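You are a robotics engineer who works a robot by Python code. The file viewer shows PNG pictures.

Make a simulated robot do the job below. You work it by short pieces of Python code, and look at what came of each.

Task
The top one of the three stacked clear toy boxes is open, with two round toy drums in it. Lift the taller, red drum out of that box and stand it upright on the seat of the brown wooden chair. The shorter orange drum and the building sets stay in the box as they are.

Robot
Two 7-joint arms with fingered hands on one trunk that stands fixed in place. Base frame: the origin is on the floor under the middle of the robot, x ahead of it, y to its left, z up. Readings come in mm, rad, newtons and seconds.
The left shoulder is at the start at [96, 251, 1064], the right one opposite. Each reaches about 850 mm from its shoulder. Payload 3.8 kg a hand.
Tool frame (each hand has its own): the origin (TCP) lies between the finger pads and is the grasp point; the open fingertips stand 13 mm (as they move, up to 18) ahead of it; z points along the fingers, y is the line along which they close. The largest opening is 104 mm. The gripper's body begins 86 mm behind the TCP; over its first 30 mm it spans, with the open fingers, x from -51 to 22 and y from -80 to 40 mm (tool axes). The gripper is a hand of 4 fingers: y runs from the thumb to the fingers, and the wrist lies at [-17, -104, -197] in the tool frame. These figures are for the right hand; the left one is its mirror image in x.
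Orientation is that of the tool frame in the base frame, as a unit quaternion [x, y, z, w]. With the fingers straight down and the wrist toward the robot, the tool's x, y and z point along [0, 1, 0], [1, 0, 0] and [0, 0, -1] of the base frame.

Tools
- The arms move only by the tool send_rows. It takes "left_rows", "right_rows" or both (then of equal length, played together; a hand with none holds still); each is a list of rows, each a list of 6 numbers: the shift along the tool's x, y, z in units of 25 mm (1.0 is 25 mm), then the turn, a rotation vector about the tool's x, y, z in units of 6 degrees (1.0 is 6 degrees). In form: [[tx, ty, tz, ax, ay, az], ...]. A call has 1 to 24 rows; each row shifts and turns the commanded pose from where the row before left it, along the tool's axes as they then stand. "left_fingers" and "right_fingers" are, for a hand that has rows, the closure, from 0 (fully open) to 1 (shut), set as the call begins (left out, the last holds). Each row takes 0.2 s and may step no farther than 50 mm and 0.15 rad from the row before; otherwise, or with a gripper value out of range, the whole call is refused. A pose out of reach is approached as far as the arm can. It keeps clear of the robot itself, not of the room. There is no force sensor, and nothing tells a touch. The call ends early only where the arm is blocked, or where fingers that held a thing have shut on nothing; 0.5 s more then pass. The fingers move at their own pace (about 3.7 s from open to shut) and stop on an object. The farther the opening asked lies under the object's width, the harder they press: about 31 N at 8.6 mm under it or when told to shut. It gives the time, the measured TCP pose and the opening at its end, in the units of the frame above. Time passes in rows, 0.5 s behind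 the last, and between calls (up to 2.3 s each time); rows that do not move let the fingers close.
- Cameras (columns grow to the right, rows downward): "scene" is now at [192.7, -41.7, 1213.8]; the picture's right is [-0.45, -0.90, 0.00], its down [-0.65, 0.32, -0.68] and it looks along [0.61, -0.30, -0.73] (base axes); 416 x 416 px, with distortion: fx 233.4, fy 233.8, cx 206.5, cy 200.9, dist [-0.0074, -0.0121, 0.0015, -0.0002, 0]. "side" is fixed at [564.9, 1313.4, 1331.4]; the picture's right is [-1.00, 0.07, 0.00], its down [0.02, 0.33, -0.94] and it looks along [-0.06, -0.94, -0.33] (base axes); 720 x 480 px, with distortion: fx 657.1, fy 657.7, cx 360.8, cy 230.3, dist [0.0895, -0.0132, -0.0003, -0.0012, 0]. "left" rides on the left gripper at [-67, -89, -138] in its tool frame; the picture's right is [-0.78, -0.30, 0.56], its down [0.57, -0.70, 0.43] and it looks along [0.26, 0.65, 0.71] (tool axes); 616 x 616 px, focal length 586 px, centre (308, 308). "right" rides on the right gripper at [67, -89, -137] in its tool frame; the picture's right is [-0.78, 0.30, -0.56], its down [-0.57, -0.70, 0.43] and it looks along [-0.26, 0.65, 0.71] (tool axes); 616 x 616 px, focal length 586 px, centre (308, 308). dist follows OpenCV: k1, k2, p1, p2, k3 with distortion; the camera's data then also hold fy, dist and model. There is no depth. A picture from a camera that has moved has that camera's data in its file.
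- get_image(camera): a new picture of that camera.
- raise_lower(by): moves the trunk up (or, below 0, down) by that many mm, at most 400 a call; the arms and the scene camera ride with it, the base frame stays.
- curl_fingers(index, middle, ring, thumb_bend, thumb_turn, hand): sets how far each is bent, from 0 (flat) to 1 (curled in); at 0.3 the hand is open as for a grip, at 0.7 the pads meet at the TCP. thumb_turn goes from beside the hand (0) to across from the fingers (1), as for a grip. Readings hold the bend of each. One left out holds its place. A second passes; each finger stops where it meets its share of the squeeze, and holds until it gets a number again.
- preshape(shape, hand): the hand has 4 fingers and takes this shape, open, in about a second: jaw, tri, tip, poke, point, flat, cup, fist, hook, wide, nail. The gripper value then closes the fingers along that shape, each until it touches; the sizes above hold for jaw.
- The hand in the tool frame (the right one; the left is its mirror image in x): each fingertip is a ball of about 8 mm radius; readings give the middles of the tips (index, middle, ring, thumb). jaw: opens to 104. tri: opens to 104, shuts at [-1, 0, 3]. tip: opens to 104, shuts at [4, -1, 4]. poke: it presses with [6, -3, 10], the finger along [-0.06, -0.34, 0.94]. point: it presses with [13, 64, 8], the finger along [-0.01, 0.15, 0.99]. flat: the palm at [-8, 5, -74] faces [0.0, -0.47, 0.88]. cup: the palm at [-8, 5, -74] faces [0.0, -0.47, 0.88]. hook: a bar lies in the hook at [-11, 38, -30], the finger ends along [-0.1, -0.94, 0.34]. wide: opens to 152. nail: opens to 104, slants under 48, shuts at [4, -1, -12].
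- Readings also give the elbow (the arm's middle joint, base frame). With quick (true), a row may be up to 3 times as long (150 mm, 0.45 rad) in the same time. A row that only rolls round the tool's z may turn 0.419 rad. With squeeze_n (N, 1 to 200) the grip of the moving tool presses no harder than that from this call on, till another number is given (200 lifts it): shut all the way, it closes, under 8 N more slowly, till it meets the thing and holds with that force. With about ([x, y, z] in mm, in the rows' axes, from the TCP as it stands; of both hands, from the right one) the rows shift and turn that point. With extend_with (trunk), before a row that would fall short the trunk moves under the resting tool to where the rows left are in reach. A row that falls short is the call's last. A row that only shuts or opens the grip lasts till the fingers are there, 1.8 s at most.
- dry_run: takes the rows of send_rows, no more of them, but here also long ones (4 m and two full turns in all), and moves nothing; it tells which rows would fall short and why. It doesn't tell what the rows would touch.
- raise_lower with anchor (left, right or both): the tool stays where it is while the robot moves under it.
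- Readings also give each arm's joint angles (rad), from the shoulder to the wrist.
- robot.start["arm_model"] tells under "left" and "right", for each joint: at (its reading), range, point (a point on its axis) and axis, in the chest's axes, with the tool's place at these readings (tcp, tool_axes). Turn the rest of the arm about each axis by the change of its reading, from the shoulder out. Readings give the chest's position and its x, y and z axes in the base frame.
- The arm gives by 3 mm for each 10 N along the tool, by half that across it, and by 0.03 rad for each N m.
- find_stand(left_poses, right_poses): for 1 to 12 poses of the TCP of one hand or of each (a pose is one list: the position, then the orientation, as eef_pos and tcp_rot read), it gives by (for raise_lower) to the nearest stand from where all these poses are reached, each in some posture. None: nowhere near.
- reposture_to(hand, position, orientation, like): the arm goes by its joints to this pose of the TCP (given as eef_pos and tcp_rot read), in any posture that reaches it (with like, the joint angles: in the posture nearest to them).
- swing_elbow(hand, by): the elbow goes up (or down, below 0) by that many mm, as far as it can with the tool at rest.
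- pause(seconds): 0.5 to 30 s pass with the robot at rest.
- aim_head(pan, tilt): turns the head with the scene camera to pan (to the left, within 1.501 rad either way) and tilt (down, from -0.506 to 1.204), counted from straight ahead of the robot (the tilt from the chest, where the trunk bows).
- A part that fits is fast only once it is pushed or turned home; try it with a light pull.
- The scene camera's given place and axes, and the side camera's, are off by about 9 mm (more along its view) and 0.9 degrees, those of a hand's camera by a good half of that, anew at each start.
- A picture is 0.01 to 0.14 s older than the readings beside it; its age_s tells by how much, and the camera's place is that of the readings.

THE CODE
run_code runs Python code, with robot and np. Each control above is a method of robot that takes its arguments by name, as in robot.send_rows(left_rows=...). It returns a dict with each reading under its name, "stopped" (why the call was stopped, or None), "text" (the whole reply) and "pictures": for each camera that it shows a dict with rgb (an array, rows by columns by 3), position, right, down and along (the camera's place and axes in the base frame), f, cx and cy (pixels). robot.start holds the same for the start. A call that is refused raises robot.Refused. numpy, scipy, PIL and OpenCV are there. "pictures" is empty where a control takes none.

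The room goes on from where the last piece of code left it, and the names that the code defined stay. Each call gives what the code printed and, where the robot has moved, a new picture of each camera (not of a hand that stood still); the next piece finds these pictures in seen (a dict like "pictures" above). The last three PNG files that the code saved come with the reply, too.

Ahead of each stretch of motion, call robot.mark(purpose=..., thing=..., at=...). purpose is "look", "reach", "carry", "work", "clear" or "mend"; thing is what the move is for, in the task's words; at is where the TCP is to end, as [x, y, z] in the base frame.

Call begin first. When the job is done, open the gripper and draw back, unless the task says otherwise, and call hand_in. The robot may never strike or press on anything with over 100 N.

Request:
begin()

```text
The code runs in /workdir/runs/start0.
clock: 0.0
left_eef_pos: [533.1, -52.0, 1226.6]
left_tcp_rot: [0.707, 0.708, 0.0, -0.002]
left_opening: 103.4
left_shape: jaw
left_bend: [0.3, 0.3, 0.3, 0.3, 0.98]
left_fingertips: [[-12.3, 58.6, 2.8], [11.6, 59.6, 3.8], [34.7, 60.4, -0.3], [-0.5, -60.0, 0.8]]
left_joint angles: [2.29, -0.113, -0.979, 1.07, 1.126, -2.018, 1.04]
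left_elbow: [366.2, 188.2, 1234.9]
right_eef_pos: [396.9, -446.9, 1073.6]
right_tcp_rot: [0.706, 0.708, 0.0, 0.0]
right_opening: 103.7
right_shape: jaw
right_bend: [0.3, 0.3, 0.3, 0.3, 0.98]
right_fingertips: [[12.2, 58.6, 2.7], [-11.0, 59.1, 4.5], [-35.6, 59.7, -0.4], [0.2, -59.9, 1.8]]
right_joint angles: [0.267, 1.468, 0.817, 2.129, 1.618, -1.81, 0.496]
right_elbow: [119.1, -574.5, 1056.0]
trunk travel left (down, up): [-218.0, 538.0]
chest position: [81.5, -2.3, 1066.7]
chest axes: [[0.9782, 0.0006, -0.2076], [-0.0002, 1.0, 0.0018], [0.2076, -0.0017, 0.9782]]
head pan, tilt: [-0.463, 0.813]
at 0 s; pictures: scene, right, left, side
```

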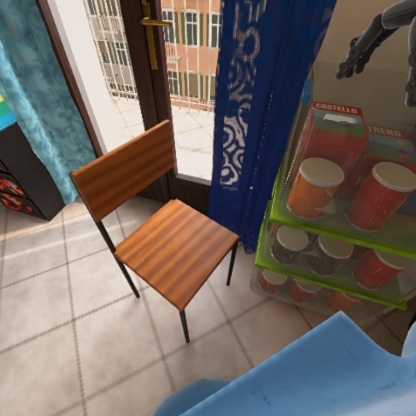

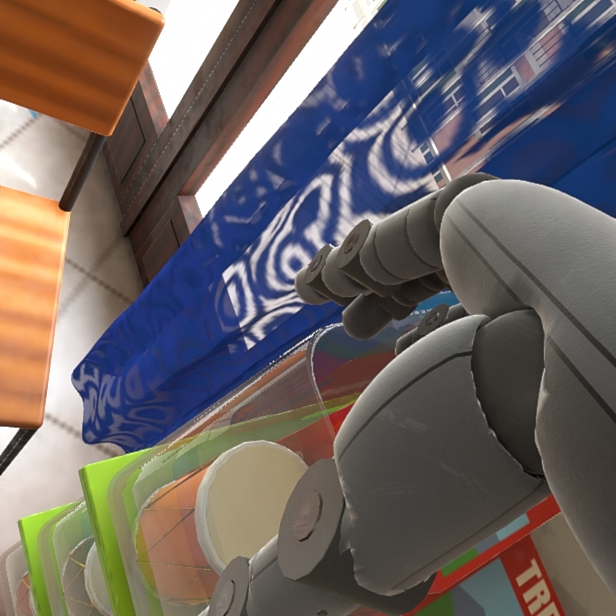

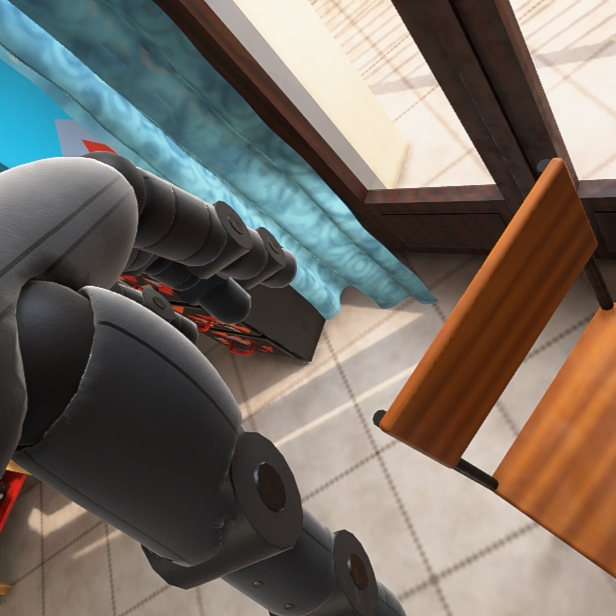

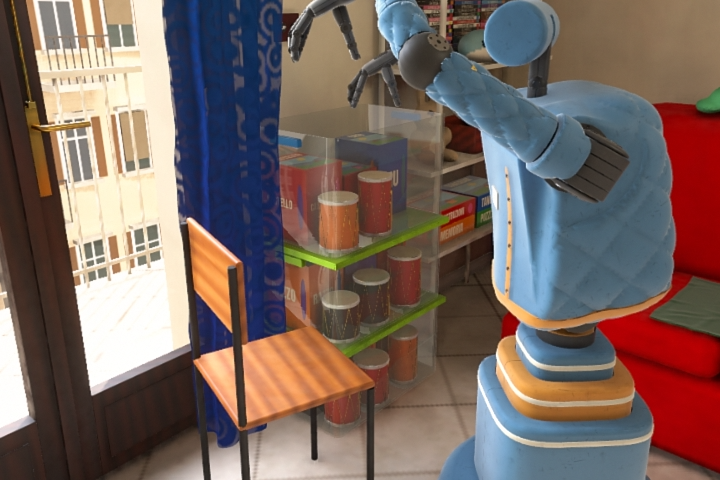

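```python
from PIL import Image
import cv2
S=robot.start
print(S.keys())
P=S['pictures']
for k,v in P.items():
    print(k,{a:(b if a!='rgb' else b.shape) for a,b in v.items()})
    Image.fromarray(v['rgb']).save(f'{k}0.png')
print(S['arm_model'])
def crop(p,box,s,name):
    im=Image.fromarray(p['rgb']).crop(box)
    im=im.resize((im.width*s,im.height*s),Image.BICUBIC)
    im.save(name)
crop(P['scene'],(240,60,416,320),5,'a.png')
crop(P['side'],(260,80,470,300),5,'b.png')
```

```text
dict_keys(['stopped', 'text', 'clock', 'left_eef_pos', 'left_tcp_rot', 'left_opening', 'left_shape', 'left_bend', 'left_fingertips', 'left_joint angles', 'left_elbow', 'right_eef_pos', 'right_tcp_rot', 'right_opening', 'right_shape', 'right_bend', 'right_fingertips', 'right_joint angles', 'right_elbow', 'trunk travel left (down, up)', 'chest position', 'chest axes', 'head pan, tilt', 'pictures', 'arm_model'])
scene {'position': array([ 192.7,  -41.7, 1213.8]), 'right': array([-0.4454, -0.8953,  0.    ]), 'down': array([-0.6525,  0.3246, -0.6847]), 'along': array([ 0.6131, -0.305 , -0.7288]), 'f': 233.4, 'cx': 206.5, 'cy': 200.9, 'fy': 233.8, 'dist': array([-0.0074, -0.0121,  0.0015, -0.0002,  0.    ]), 'model': 'radial', 'age_s': 0.022, 'rgb': (416, 416, 3)}
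right {'position': array([ 307.5, -379.8, 1211.7]), 'right': array([ 0.2978, -0.7758,  0.5562]), 'down': array([-0.7008, -0.5733, -0.4245]), 'along': array([ 0.6482, -0.2634, -0.7144]), 'f': 585.8, 'cx': 308.0, 'cy': 308.0, 'age_s': 0.05, 'rgb': (616, 616, 3)}
left {'position': array([ 443.2, -120.3, 1364.8]), 'right': array([-0.296 , -0.7757, -0.5574]), 'down': array([-0.7025,  0.5722, -0.4232]), 'along': array([ 0.6472,  0.2664, -0.7143]), 'f': 585.8, 'cx': 308.0, 'cy': 308.0, 'age_s': 0.053, 'rgb': (616, 616, 3)}
side {'position': array([ 564.9, 1313.4, 1331.4]), 'right': array([-0.9978,  0.0655,  0.    ]), 'down': array([ 0.0215,  0.3274, -0.9446]), 'along': array([-0.0619, -0.9426, -0.3281]), 'f': 657.1, 'cx': 360.8, 'cy': 230.3, 'fy': 657.7, 'dist': array([ 0.0895, -0.0132, -0.0003, -0.0012,  0.    ]), 'model': 'radial', 'age_s': 0.049, 'rgb': (480, 720, 3)}
{'left': {'at': [2.2897, -0.1138, -0.97913, 1.06936, 1.12486, -2.01725, 1.04057], 'range': [[-1.15192, 2.96706], [-0.40143, 2.56563], [-2.56563, 2.56563], [0.03491, 2.51327], [-2.86234, 2.86234], [-2.00713, 2.00713], [-3.00197, 3.00197]], 'point': [[16.0, 183.5, 0.0], [16.1, 252.5, -0.1], [88.2, 241.6, 63.5], [243.3, 191.8, 222.3], [266.3, 126.7, 294.2], [260.8, -30.5, 421.6], [302.4, -30.5, 385.6]], 'axis': [[-0.0004, -1.0, 0.0017], [-0.6613, 0.0015, 0.7501], [-0.7453, 0.1127, -0.6572], [0.5012, -0.5554, -0.6636], [0.0273, 0.7766, -0.6294], [-0.5642, -0.5078, -0.6511], [-0.7562, 0.0011, 0.6544]], 'slides': [False, False, False, False, False, False, False], 'tcp': [404.2, -47.6, 251.4], 'tool_axes': [[-0.0008, 1.0, -0.0026], [0.9777, 0.0013, 0.2101], [0.2101, -0.0023, -0.9777]]}, 'right': {'at': [0.26756, 1.468, 0.81629, 2.12913, 1.61862, -1.80921, 0.4955], 'range': [[-1.15192, 2.96706], [-0.40143, 2.56563], [-2.56563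, 2.56563], [0.03491, 2.51327], [-2.86234, 2.86234], [-2.00713, 2.00713], [-3.00197, 3.00197]], 'point': [[15.9, -179.7, 0.6], [15.9, -248.8, 0.8], [18.5, -345.0, -8.6], [38.4, -571.7, -4.5], [82.6, -553.5, 83.1], [159.7, -459.5, 244.8], [201.2, -459.6, 208.8]], 'axis': [[-0.0004, -1.0, 0.0017], [-0.9635, -0.0001, -0.2678], [0.0271, -0.9949, -0.0971], [-0.8845, -0.0691, 0.4614], [0.3807, 0.4649, 0.7994], [0.3117, -0.8784, 0.3623], [0.7561, -0.0016, -0.6545]], 'slides': [False, False, False, False, False, False, False], 'tcp': [303.0, -443.1, 74.5], 'tool_axes': [[-0.0006, 1.0, -0.0032], [0.9777, 0.0013, 0.21], [0.21, -0.003, -0.9777]]}}
at 0 s; pictures: side0.png, a.png, b.png
```

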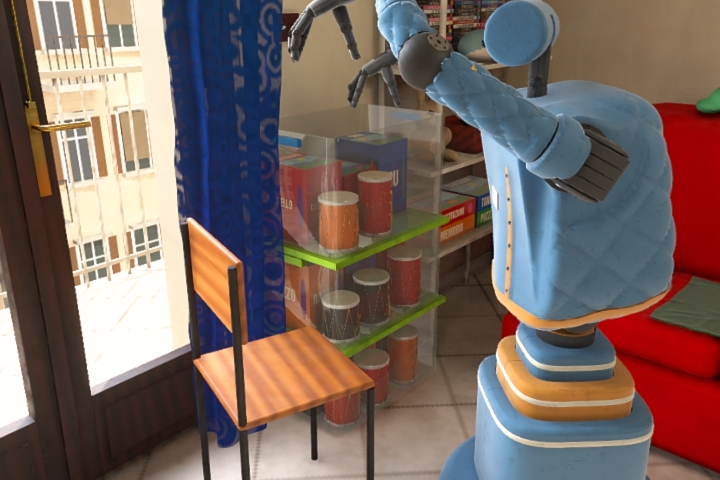

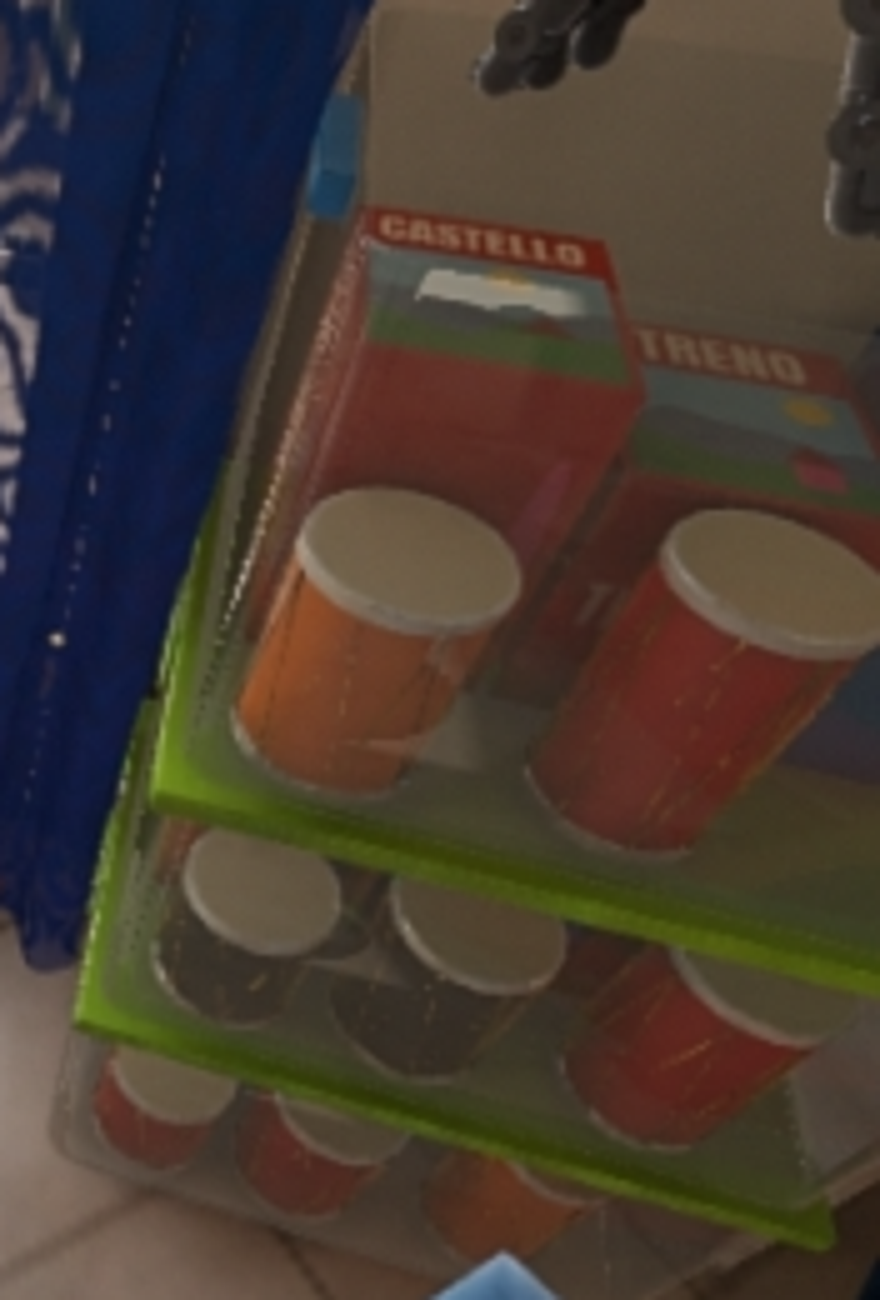

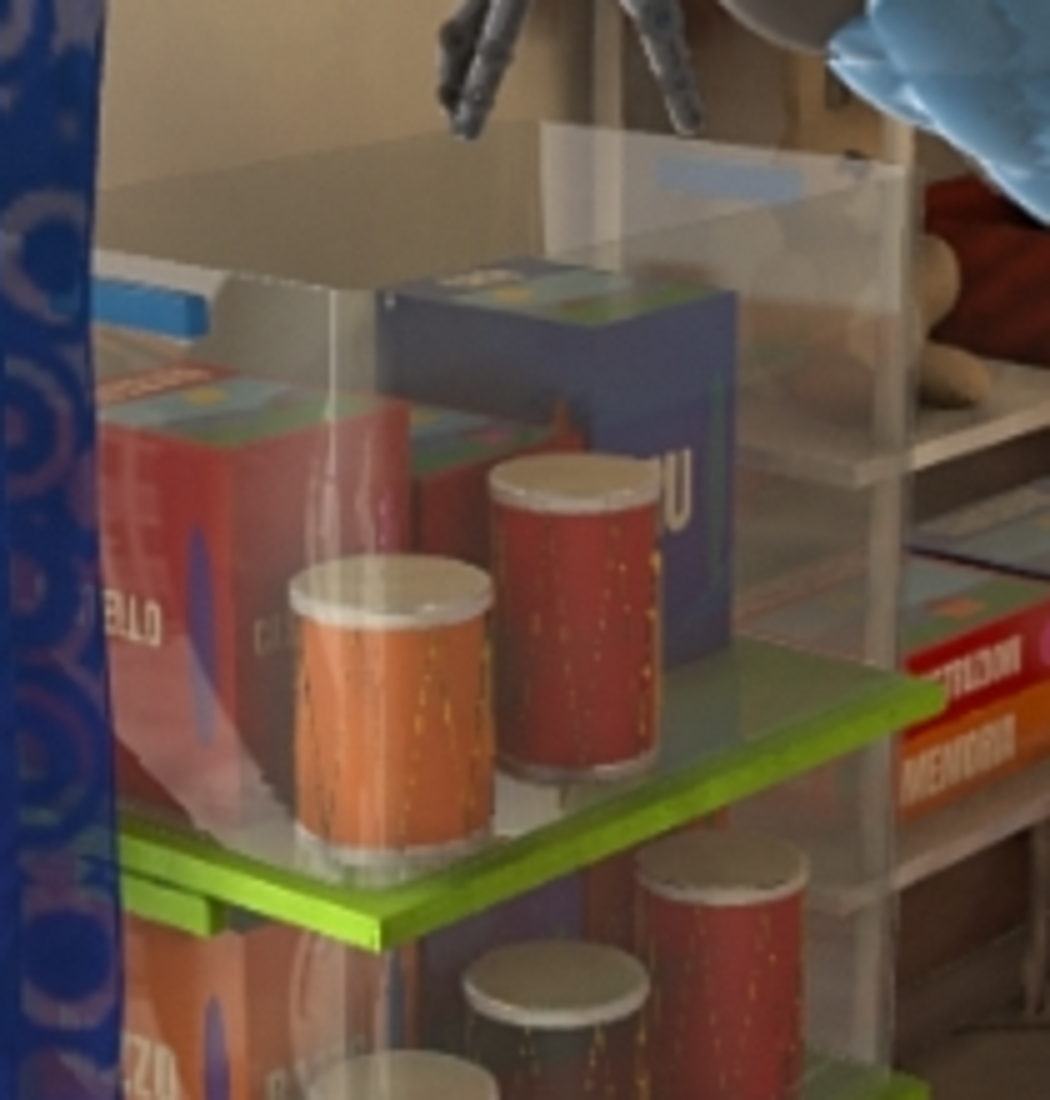

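```python
from scipy.spatial.transform import Rotation as Rot
from scipy.optimize import least_squares
def Kd(p):
    K=np.array([[p['f'],0,p['cx']],[0,p.get('fy',p['f']),p['cy']],[0,0,1.]])
    return K,np.array(p.get('dist',np.zeros(5)),float)
def Rc(p): return np.array([p['right'],p['down'],p['along']],float)
def ray(p,u,v):
    K,d=Kd(p)
    x=cv2.undistortPoints(np.array([[[u,v]]],float),K,d).ravel()
    r=Rc(p).T@np.array([x[0],x[1],1.]); return np.array(p['position'],float),r/np.linalg.norm(r)
def proj(p,X):
    X=np.atleast_2d(np.array(X,float)); K,d=Kd(p)
    c=(X-p['position'])@Rc(p).T
    return cv2.projectPoints(c,np.zeros(3),np.zeros(3),K,d)[0].reshape(-1,2)
def tri(*obs):
    A=np.zeros((3,3));b=np.zeros(3);rs=[ray(*o) for o in obs]
    for o,r in rs:
        M=np.eye(3)-np.outer(r,r);A+=M;b+=M@o
    X=np.linalg.solve(A,b)
    return X.round(1),[round(float(np.linalg.norm(np.cross(X-o,r))),1) for o,r in rs]
def onz(p,u,v,z):
    o,r=ray(p,u,v);return (o+r*(z-o[2])/r[2]).round(1)
sc,sd,rc=P['scene'],P['side'],P['right']
a=lambda x,y:(sc,240+x/5-.5,60+y/5-.5)
b=lambda x,y:(sd,260+x/5-.5,80+y/5-.5)
print('red top',tri(a(780,576),b(575,477)))
print('orange top',tri(a(410,552),b(392,582)))
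print('green corner',tri(a(155,795),b(378,922)))
print('castello top near right',tri(a(643,392),b(408,403)))
print('castello top near left',tri(a(365,342),b(228,447)))
crop(sc,(60,100,260,350),4,'a.png')
crop(sd,(170,200,400,480),4,'b.png')
crop(rc,(0,280,450,616),2,'c.png')
```

```text
red top (array([ 389.8, -699.5,  815.4]), [0.7, 0.7])
orange top (array([ 510.9, -567.6,  788.1]), [2.0, 2.0])
green corner (array([ 525.3, -439.1,  622.5]), [2.0, 2.0])
castello top near right (array([ 495.8, -687.1,  868.7]), [2.0, 2.0])
castello top near left (array([ 605.7, -590.3,  866.2]), [2.0, 2.0])
at 0 s; pictures: a.png, b.png, c.png
```

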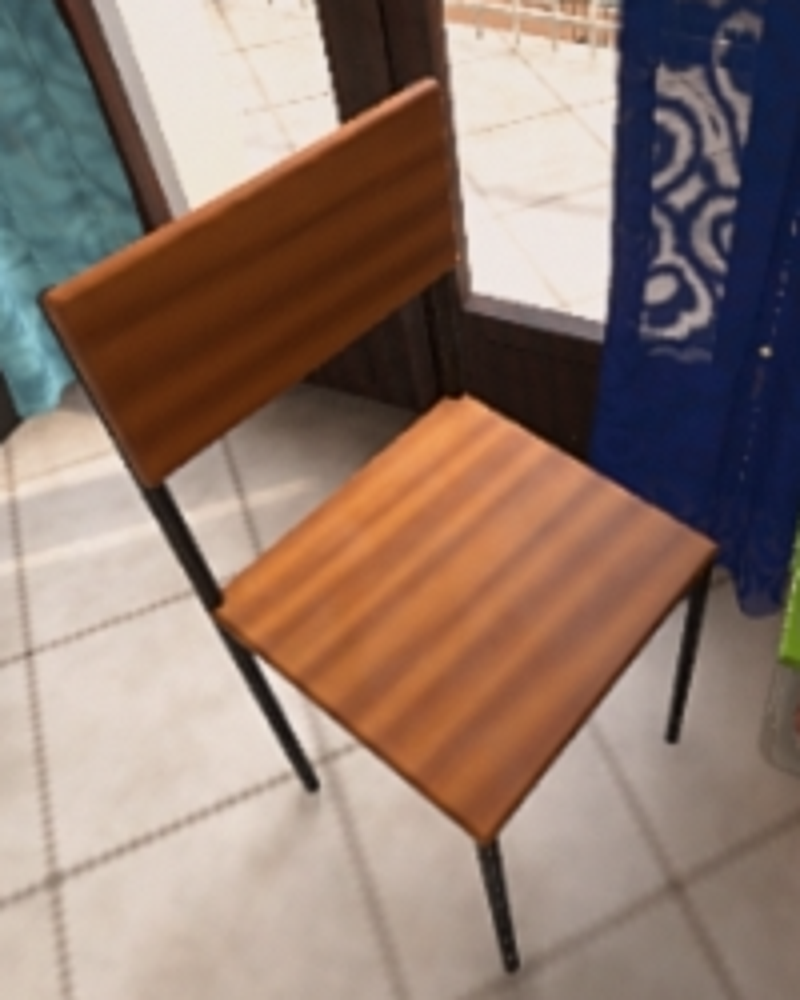

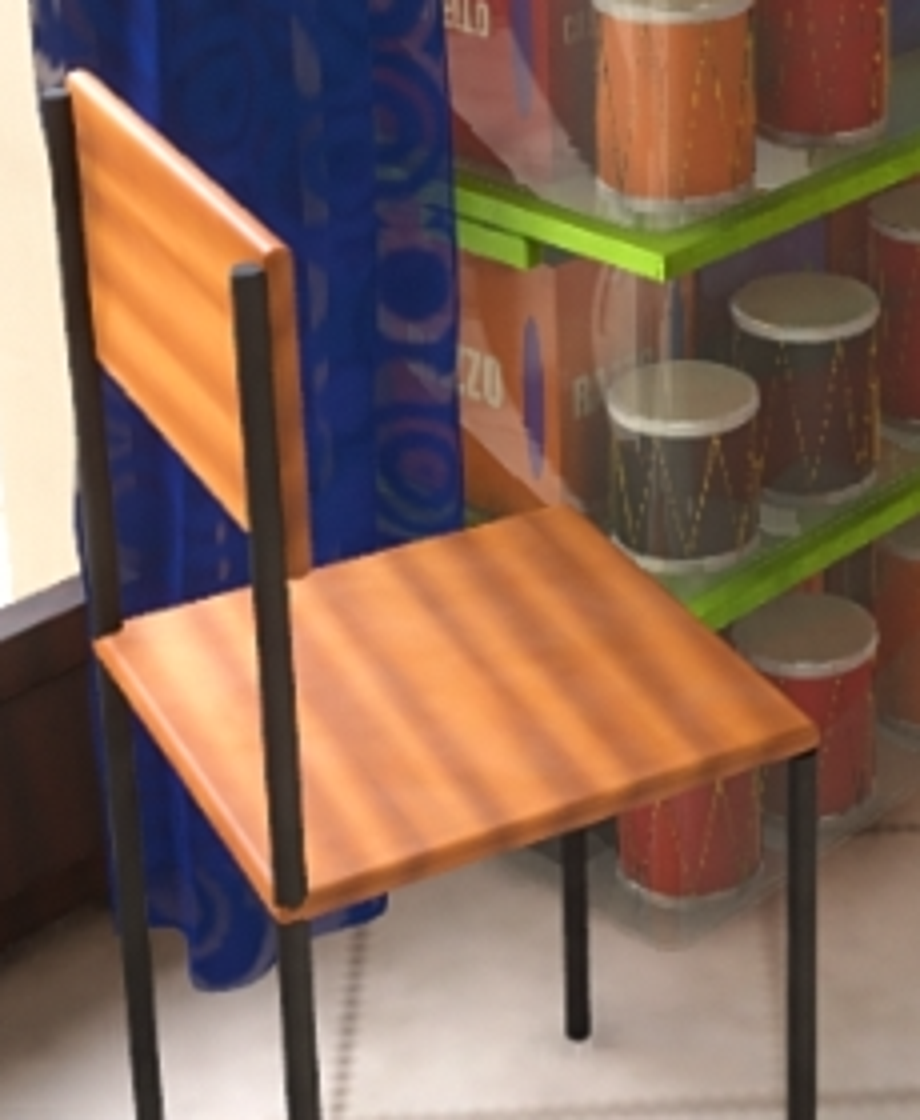

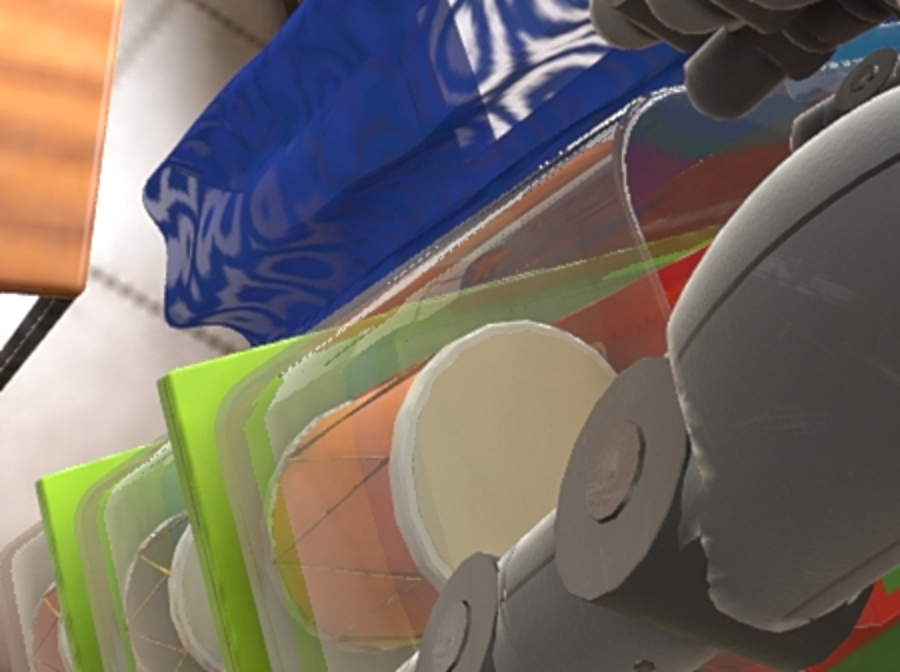

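```python
a2=lambda x,y:(sc,60+x/4-.5,100+y/4-.5)
b2=lambda x,y:(sd,170+x/4-.5,200+y/4-.5)
c2=lambda x,y:(rc,x/2-.5,280+y/2-.5)
print('seat front far',tri(a2(718,547),b2(562,503)),tri(a2(718,547),b2(562,503),c2(82,290)))
print('seat front near',tri(a2(484,835),b2(818,730)))
print('seat back near',tri(a2(213,612),b2(282,908)))
print('seat back far',tri(a2(458,390),b2(95,640)))
print('back top near',tri(a2(50,292),b2(280,248)))
print('back top far',tri(a2(432,78),b2(73,70)))
print('leg foot',tri(a2(672,741),b2(578,1036)))
print('green corner',tri(a(155,795),b(378,922),c2(166,377)))
robot.mark(purpose='look',thing='red drum in the top toy box',at=S['right_eef_pos'])
r=robot.aim_head(pan=-1.15,tilt=0.5)
print(r['text'])
```

```text
seat front far (array([ 601.2, -386.3,  457.1]), [2.7, 2.7]) (array([ 594.7, -393.2,  450.1]), [12.4, 4.8, 16.8])
seat front near (array([448. , -80.1, 458.4]), [7.5, 7.5])
seat back near (array([749.7,  68.4, 452.9]), [3.0, 3.0])
seat back far (array([ 906.3, -234.2,  454.5]), [9.4, 9.4])
back top near (array([732.4,  59. , 839.6]), [6.9, 6.9])
back top far (array([ 887.3, -245.1,  838. ]), [5.4, 5.4])
leg foot (array([ 601.8, -369.1,   20.3]), [6.2, 6.2])
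green corner (array([ 518.9, -446.2,  616.5]), [11.4, 4.9, 15.9])
clock: 1.5
left_eef_pos: [533.2, -51.6, 1226.4]
left_tcp_rot: [0.707, 0.708, 0.0, -0.002]
left_opening: 103.4
left_shape: jaw
left_bend: [0.3, 0.3, 0.3, 0.3, 0.98]
left_fingertips: [[-12.3, 58.6, 2.8], [11.6, 59.6, 3.8], [34.7, 60.4, -0.3], [-0.5, -60.0, 0.8]]
left_joint angles: [2.29, -0.113, -0.979, 1.07, 1.126, -2.018, 1.04]
left_elbow: [363.6, 190.3, 1233.5]
right_eef_pos: [396.1, -447.3, 1073.9]
right_tcp_rot: [0.706, 0.708, 0.0, -0.001]
right_opening: 103.7
right_shape: jaw
right_bend: [0.3, 0.3, 0.3, 0.3, 0.98]
right_fingertips: [[12.2, 58.6, 2.7], [-11.0, 59.1, 4.5], [-35.6, 59.7, -0.4], [0.2, -59.9, 1.8]]
right_joint angles: [0.269, 1.468, 0.817, 2.128, 1.621, -1.812, 0.496]
right_elbow: [119.1, -574.5, 1056.0]
trunk travel left (down, up): [-218.0, 538.0]
chest position: [81.4, -2.3, 1066.7]
chest axes: [[0.9782, 0.0004, -0.2076], [0.0, 1.0, 0.0018], [0.2076, -0.0018, 0.9782]]
head pan, tilt: [-1.148, 0.501]
at 1 s; pictures: scene, side
```

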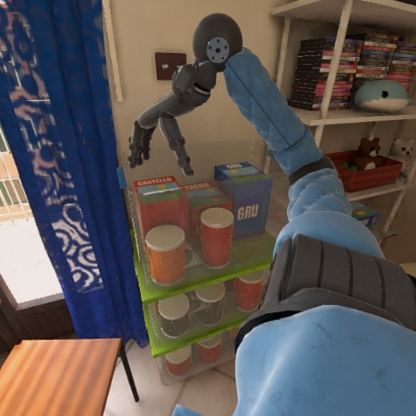

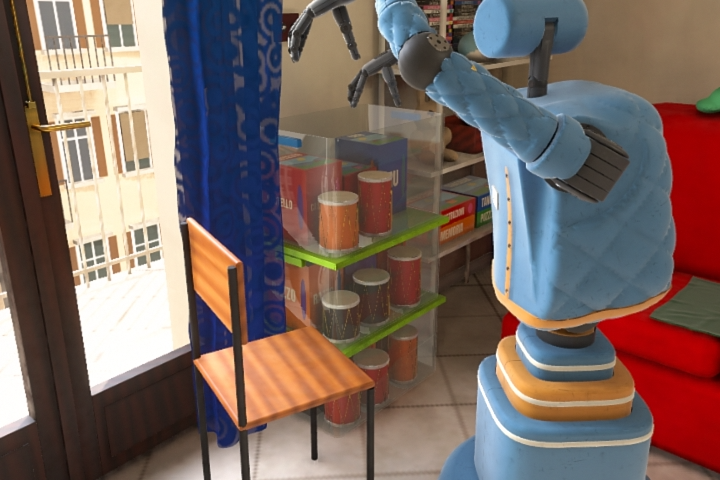

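```python
def avg(cam,n=8):
    ims=[]
    for i in range(n):
        r=robot.get_image(camera=cam)
        p=r['pictures'][cam]; ims.append(p['rgb'].astype(float))
    p=dict(p); p['f32']=np.mean(ims,0); p['rgb']=p['f32'].round().astype(np.uint8)
    return p
sc1=avg('scene'); sd1=avg('side')
print({k:v for k,v in sc1.items() if k not in('rgb','f32')})
def cropf(p,box,s,name,g=1.0,lo=0,hi=255):
    im=p.get('f32',p['rgb']).astype(np.float32)[box[1]:box[3],box[0]:box[2]]
    im=cv2.resize(im,None,fx=s,fy=s,interpolation=cv2.INTER_CUBIC)
    im=(np.clip((im-lo)/(hi-lo),0,1)**g*255).astype(np.uint8)
    Image.fromarray(im).save(name); return im
cropf(sc1,(105,120,295,310),6,'a.png',0.8,10,170)
cropf(sd1,(270,90,460,280),6,'b.png',0.9,10,200);
```

```text
{'position': array([ 155.1,  -95.4, 1243.8]), 'right': array([-0.9122, -0.4098,  0.0026]), 'down': array([-0.1999,  0.4396, -0.8756]), 'along': array([ 0.3577, -0.7993, -0.483 ]), 'f': 233.4, 'cx': 206.5, 'cy': 200.9, 'fy': 233.8, 'dist': array([-0.0074, -0.0121,  0.0015, -0.0002,  0.    ]), 'model': 'radial', 'age_s': 0.047}
at 1 s; pictures: a.png, b.png
```

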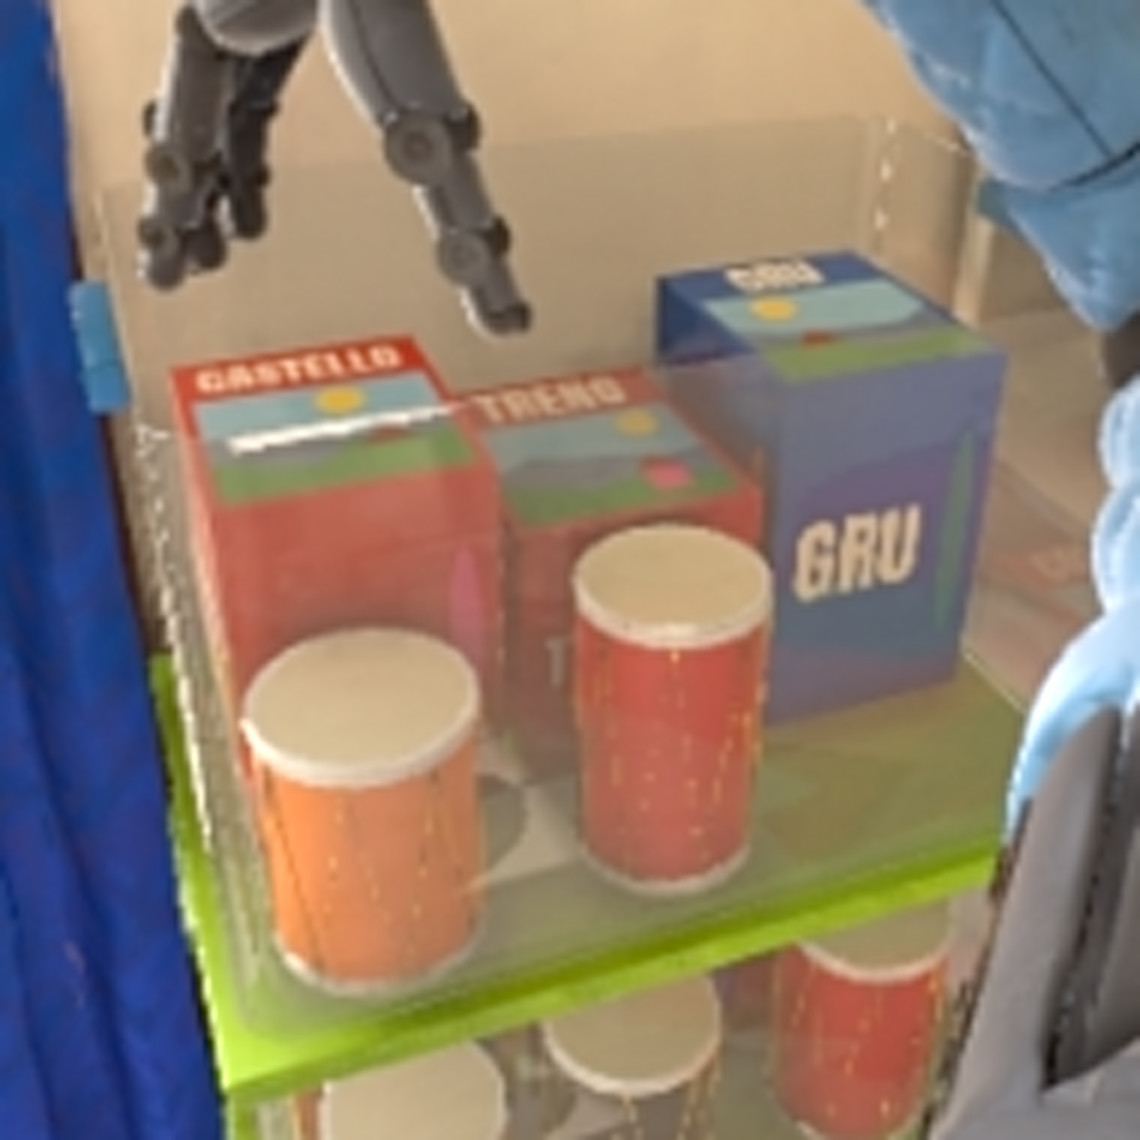

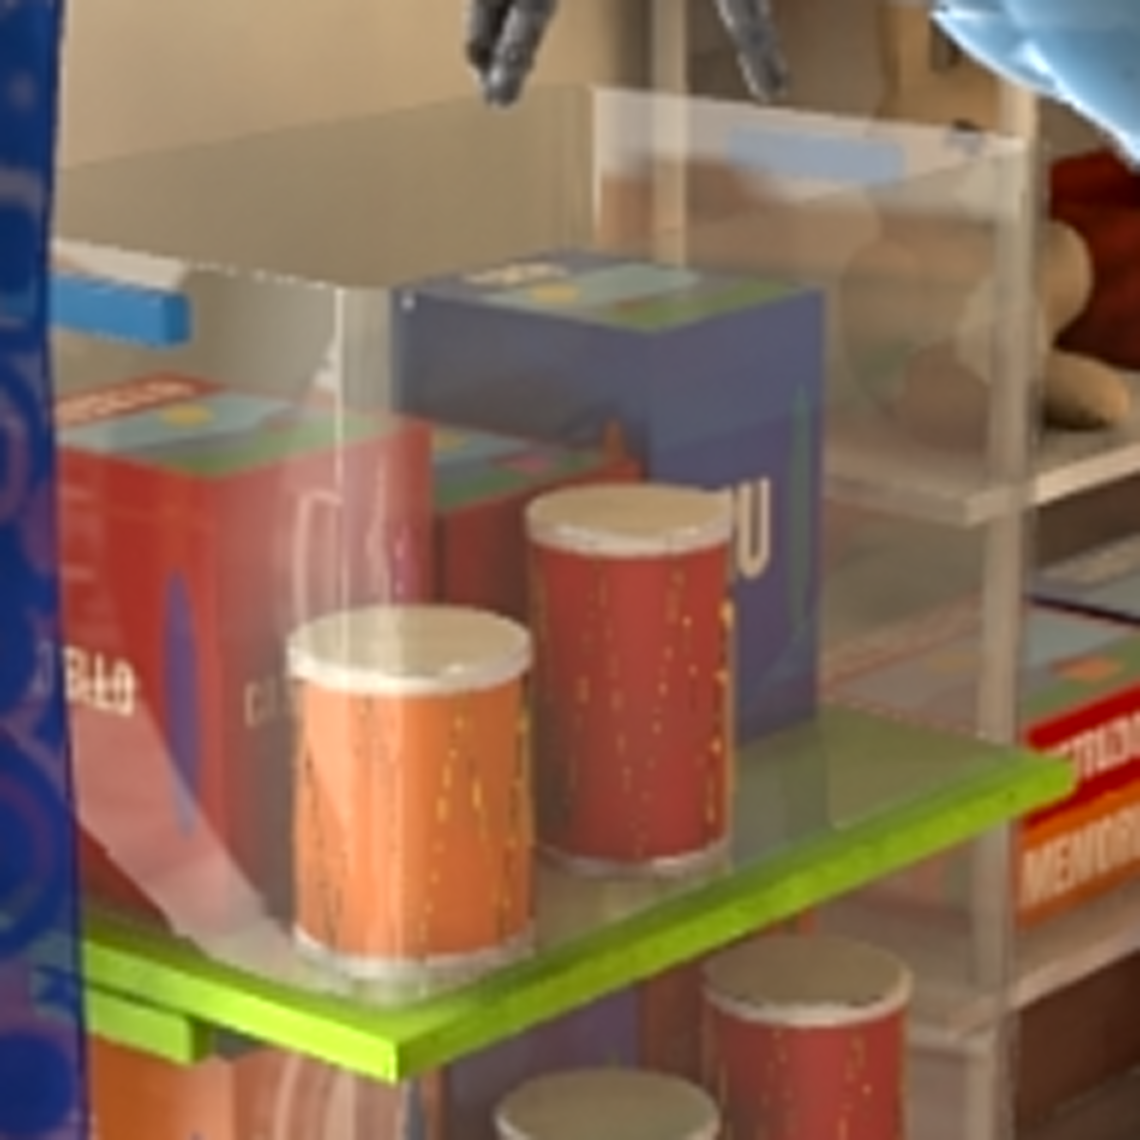

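```python
cropf(sd1,(280,0,420,120),8,'a.png',0.7,0,220)
cropf(sc1,(115,5,255,185),6,'b.png',0.7,0,200);
rc1=avg('right',4); lc1=avg('left',4)
cropf(rc1,(0,150,616,616),2,'c.png',0.8,0,255);
```

```text
at 1 s; pictures: a.png, b.png, c.png
```

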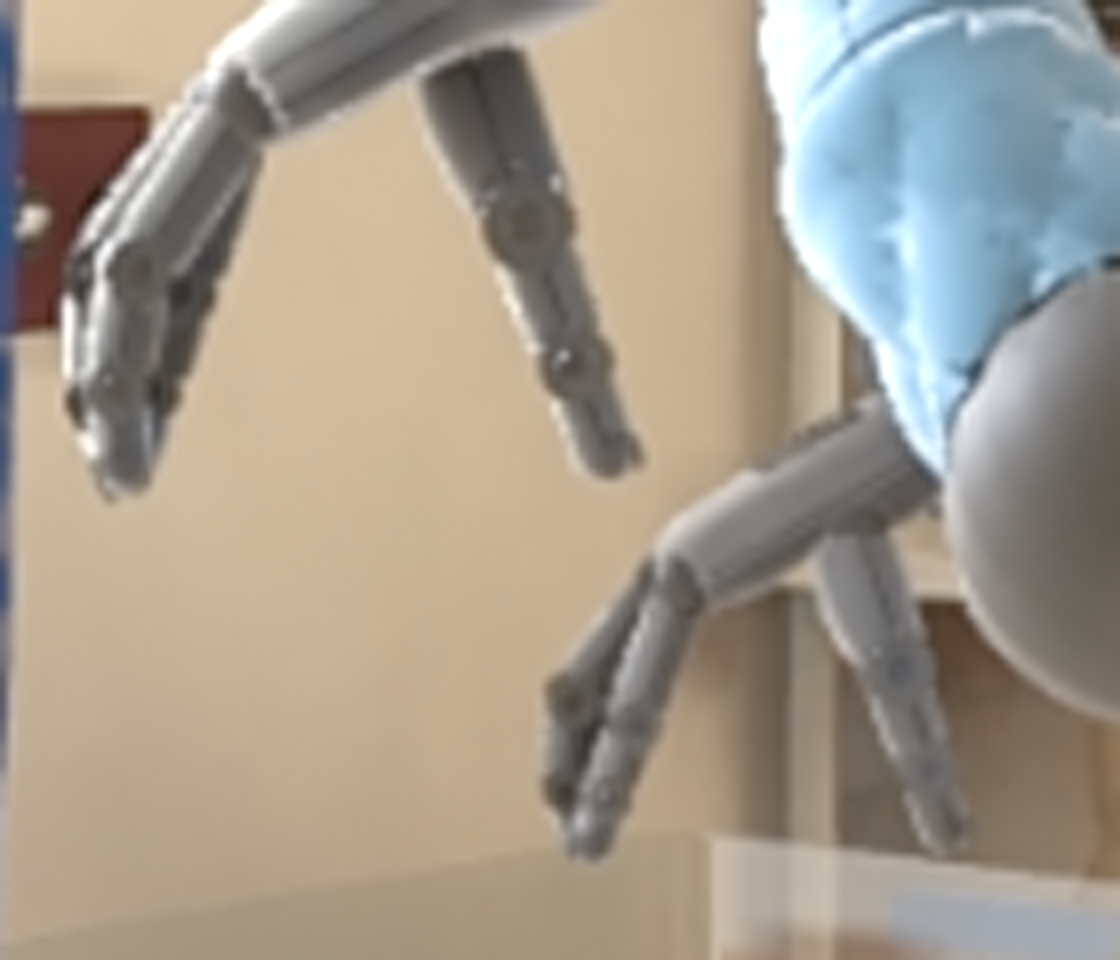

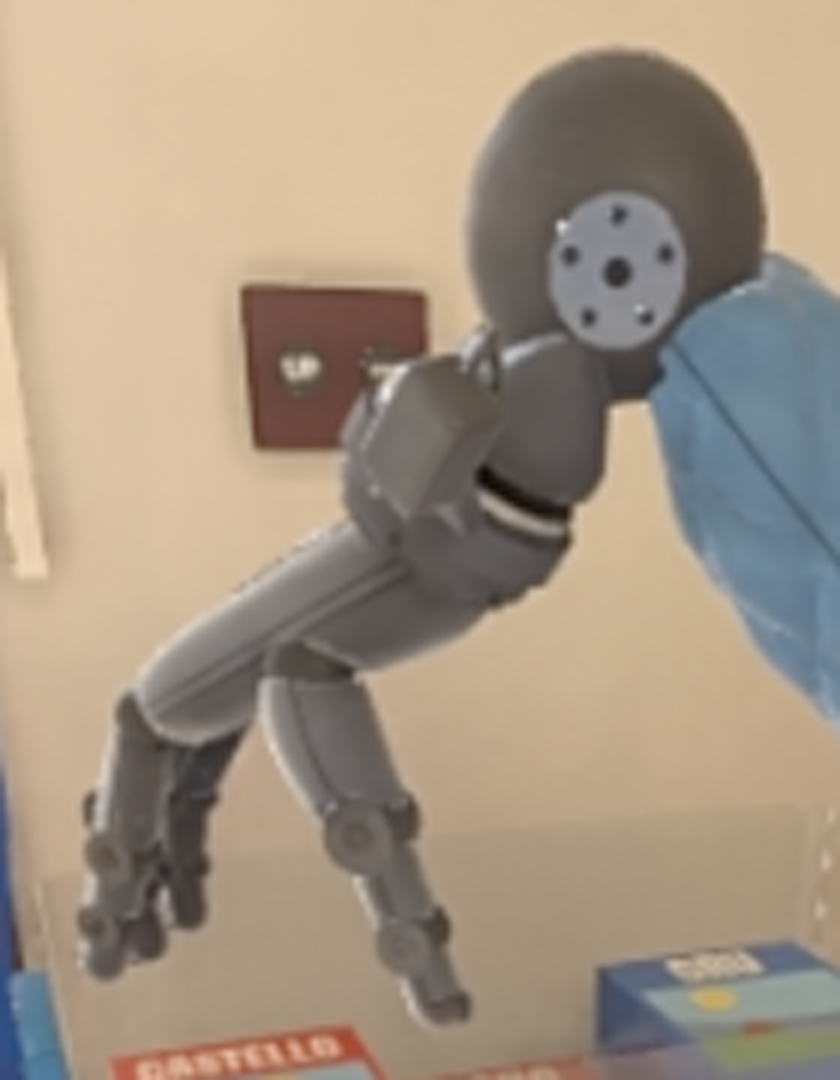

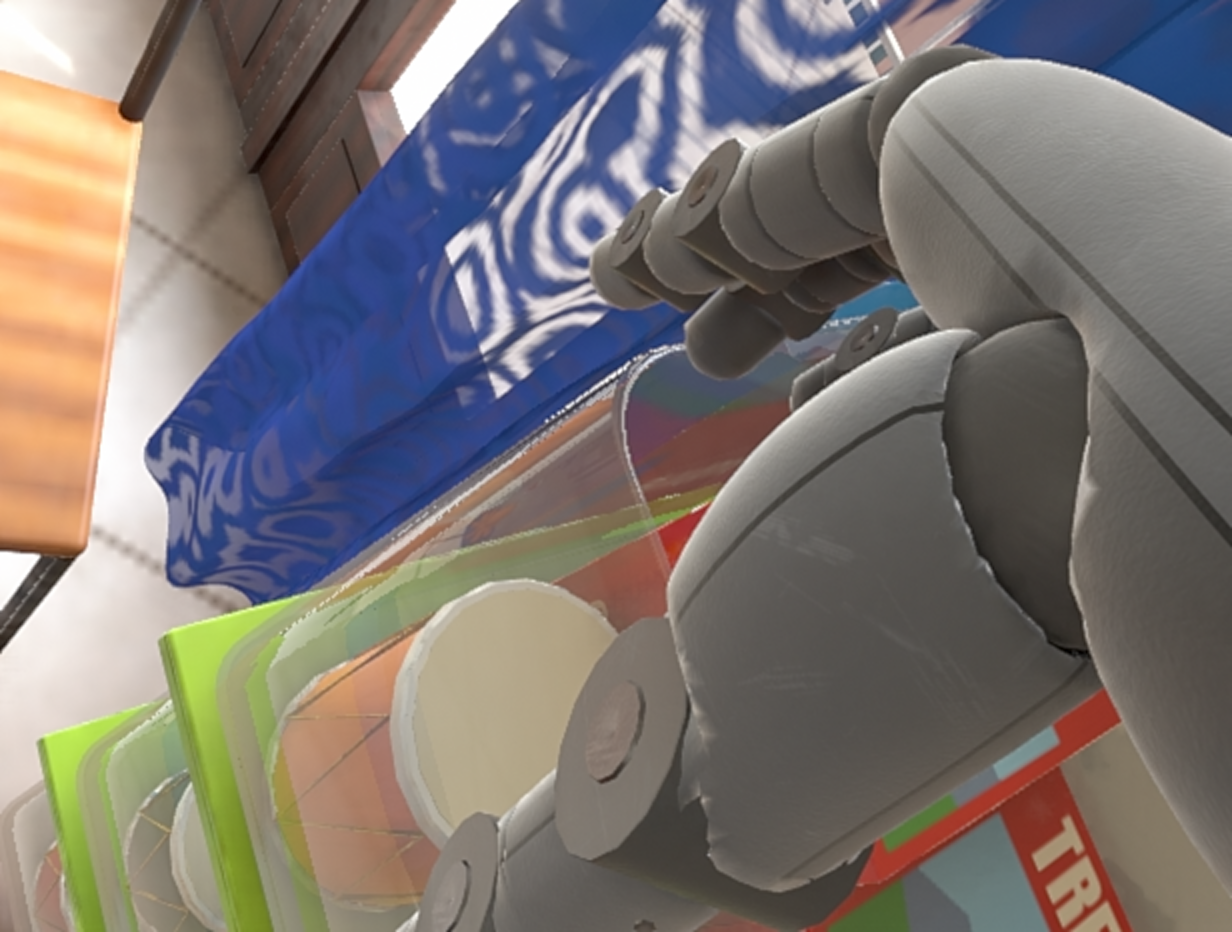

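```python
cams={'s0':sc,'s1':sc1,'sd':sd1,'r':rc,'l':P['left']}
grp={'s0':0,'s1':0,'sd':1,'r':2,'l':3}
def U(c,x0,y0,s): return lambda x,y:(c,x0+x/s-.5,y0+y/s-.5)
A0=U('s0',240,60,5);A1=U('s1',105,120,6);B1=U('sd',270,90,6);A2=U('s0',60,100,4);B2=U('sd',170,200,4);C=U('r',0,150,2)
HB=U('sd',280,0,8);HA=U('s1',115,5,6);Lc=U('l',0,0,1);Rr=U('r',0,0,1)
pts={
'gru_fl':[A1(783,383),B1(655,332)],'gru_fr':[A1(1005,352),B1(823,288)],'gru_bl':[A1(657,277),B1(392,290)],'gru_br':[A1(853,250),B1(567,249)],
'gru_bot':[A1(955,680),B1(818,716)],
'cas_fl':[A1(207,508),B1(213,478),A0(365,342)],'cas_fr':[A1(497,460),B1(430,423),A0(643,392)],'cas_br':[A1(412,335),B1(175,372),A0(603,238)],
'tre_fr':[A1(760,487),B1(640,465)],
'green':[A1(224,1090),B1(394,1045),A0(155,795),C(166,634)],
'green2':[A0(79,1015),C(42,739),B2(694,606)],
'seat_ff':[A2(718,547),B2(562,503),C(84,553)],
'seat_fn':[A2(484,837),B2(818,730)],
'seat_bn':[A2(211,612),B2(282,908),Lc(492,489)],
'back_tn':[A2(52,296),B2(284,248),Lc(385,429)],
'back_tf':[A2(434,80),B2(77,70),Lc(561,159),Rr(163,14)],
'back_bf':[A2(456,264),Lc(598,244),Rr(109,136)],
'back_bn':[A2(150,488),B2(308,575),Lc(452,467)],
'foot':[A2(672,741),B2(578,1036)],
'redtop':[A1(673,575),B1(630,512),A0(780,576)],
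'ortop':[A1(361,698),B1(410,642),A0(410,552)],
}
def Tool(r,h): return np.array(r[h+'_eef_pos'],float),Rot.from_quat(r[h+'_tcp_rot']).as_matrix()
pr,Rr_=Tool(r,'right');pl,Rl_=Tool(r,'left')
ft=np.array(r['right_fingertips']);fl=np.array(r['left_fingertips'])
known=[(pr+Rr_@ft[3],[HA(440,1000),HB(943,832)]),(pr+Rr_@ft[0],[HA(102,957),HB(589,840),A0(492,76)]),(pl+Rl_@fl[3],[HB(606,450)]),(pl+Rl_@fl[2],[HB(124,467)])]
def corr(p,d):
    q=dict(p);R=Rc(p);R2=Rot.from_rotvec(d[3:]).as_matrix()@R
    q['position']=np.array(p['position'])+R.T@d[:3];q['right'],q['down'],q['along']=R2
    return q
names=list(pts)
def ba():
    global D,X3
    names=list(pts)
    X0=np.array([tri(*[(cams[c],u,v) for c,u,v in pts[n]])[0] for n in names])
    def res(x,v=False):
        D=x[:24].reshape(4,6);X=x[24:].reshape(-1,3);cc={k:corr(cams[k],D[grp[k]]) for k in cams};o=[]
        for n,Xi,ob in [(n,X[i],pts[n]) for i,n in enumerate(names)]+[('known',k,ob) for k,ob in known]:
            es=[]
            for c,u,vv in ob:
                e=proj(cc[c],Xi)[0]-[u,vv];es.append((c,e.round(1).tolist()));o+=list(e/(0.6 if grp[c]<2 else 1.5))
            if v:print(n,Xi.round(0),es)
        for g in range(4):
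            s=1 if g<2 else .55
            o+=list(D[g,:3]/(np.array([5,5,8])*s))+list(D[g,3:]/(0.01*s))
        Z=lambda n:X[names.index(n),2]
        o+=[Z('foot')/4,(Z('seat_ff')-Z('seat_fn'))/2,(Z('seat_ff')-Z('seat_bn'))/2,(Z('back_tn')-Z('back_tf'))/2]
        return np.array(o)
    s=least_squares(res,np.r_[np.zeros(24),X0.ravel()],loss='soft_l1',x_scale=np.r_[np.tile([5,5,5,.01,.01,.01],4),np.ones(X0.size)*5])
    res(s.x,True);D=s.x[:24].reshape(4,6);X3=dict(zip(names,s.x[24:].reshape(-1,3)));print(D.round(4))
np.set_printoptions(suppress=True,linewidth=150)
ba()
```

```text
gru_fl [ 349. -827.  885.] [('s1', [0.2, 0.5]), ('sd', [-0.2, -0.4])]
gru_fr [ 239. -940.  884.] [('s1', [-0.1, -0.2]), ('sd', [0.1, 0.1])]
gru_bl [ 489. -971.  882.] [('s1', [0.0, 0.1]), ('sd', [-0.0, -0.1])]
gru_br [  377. -1089.   882.] [('s1', [0.0, 0.1]), ('sd', [-0.0, -0.0])]
gru_bot [ 237. -945.  623.] [('s1', [0.1, 0.1]), ('sd', [-0.1, -0.0])]
cas_fl [ 590. -598.  863.] [('s1', [1.3, -0.1]), ('sd', [0.1, -0.0]), ('s0', [-1.3, -0.2])]
cas_fr [ 479. -704.  864.] [('s1', [-0.4, 0.3]), ('sd', [-0.1, -0.1]), ('s0', [0.4, 0.1])]
cas_br [ 614. -838.  866.] [('s1', [-0.2, -0.1]), ('sd', [-0.2, -0.5]), ('s0', [0.1, 0.9])]
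tre_fr [ 358. -826.  811.] [('s1', [0.3, 0.9]), ('sd', [-0.4, -0.5])]
green [ 509. -452.  616.] [('s1', [0.2, -0.2]), ('sd', [0.6, 0.3]), ('s0', [-0.4, -0.4]), ('r', [0.1, -0.2])]
green2 [ 503. -449.  335.] [('s0', [0.5, -0.2]), ('r', [-2.7, 0.8]), ('sd', [-3.9, -0.0])]
seat_ff [ 585. -403.  446.] [('s0', [-0.1, -0.2]), ('sd', [0.8, 0.7]), ('r', [1.1, -0.4])]
seat_fn [432. -93. 446.] [('s0', [0.2, 1.1]), ('sd', [-0.7, -0.0])]
seat_bn [738.  56. 444.] [('s0', [-0.4, -1.3]), ('sd', [1.0, -0.0]), ('l', [-0.4, -1.1])]
back_tn [717.  48. 831.] [('s0', [-0.1, 0.3]), ('sd', [-0.0, -0.2]), ('l', [0.1, -0.4])]
back_tf [ 872. -257.  831.] [('s0', [-0.4, -0.2]), ('sd', [0.1, 0.2]), ('l', [0.2, -0.1]), ('r', [0.4, 0.2])]
back_bf [ 877. -261.  635.] [('s0', [0.0, 0.0]), ('l', [-0.0, 0.7]), ('r', [0.7, -0.3])]
back_bn [717.  49. 644.] [('s0', [-0.0, -0.2]), ('sd', [-0.3, -0.0]), ('l', [0.7, 2.3])]
foot [ 587. -393.   -0.] [('s0', [-0.0, -0.1]), ('sd', [0.0, -0.0])]
redtop [ 372. -715.  811.] [('s1', [0.4, 0.1]), ('sd', [0.1, 0.1]), ('s0', [-0.2, -0.3])]
ortop [ 495. -581.  781.] [('s1', [0.2, -0.5]), ('sd', [0.1, -0.0]), ('s0', [-0.4, 0.2])]
known [ 336. -447. 1072.] [('s1', [-0.4, 0.1]), ('sd', [0.2, 0.3])]
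known [ 455. -435. 1071.] [('s1', [0.1, 0.3]), ('sd', [0.4, 1.1]), ('s0', [0.6, -0.2])]
known [ 473.  -52. 1226.] [('sd', [0.2, 0.2])]
known [ 594.  -17. 1227.] [('sd', [-0.3, -0.5])]
[[ 7.8547 12.6154 -2.9044  0.0031 -0.0142  0.0048]
 [ 4.1034  1.6016  0.9983 -0.001  -0.0049 -0.0062]
 [ 3.2994 -0.4145  0.5563  0.0018 -0.0062 -0.0116]
 [ 2.5314  1.7541 -1.016   0.0059 -0.0072 -0.002 ]]
at 1 s; pictures: none, as the robot has not moved
```

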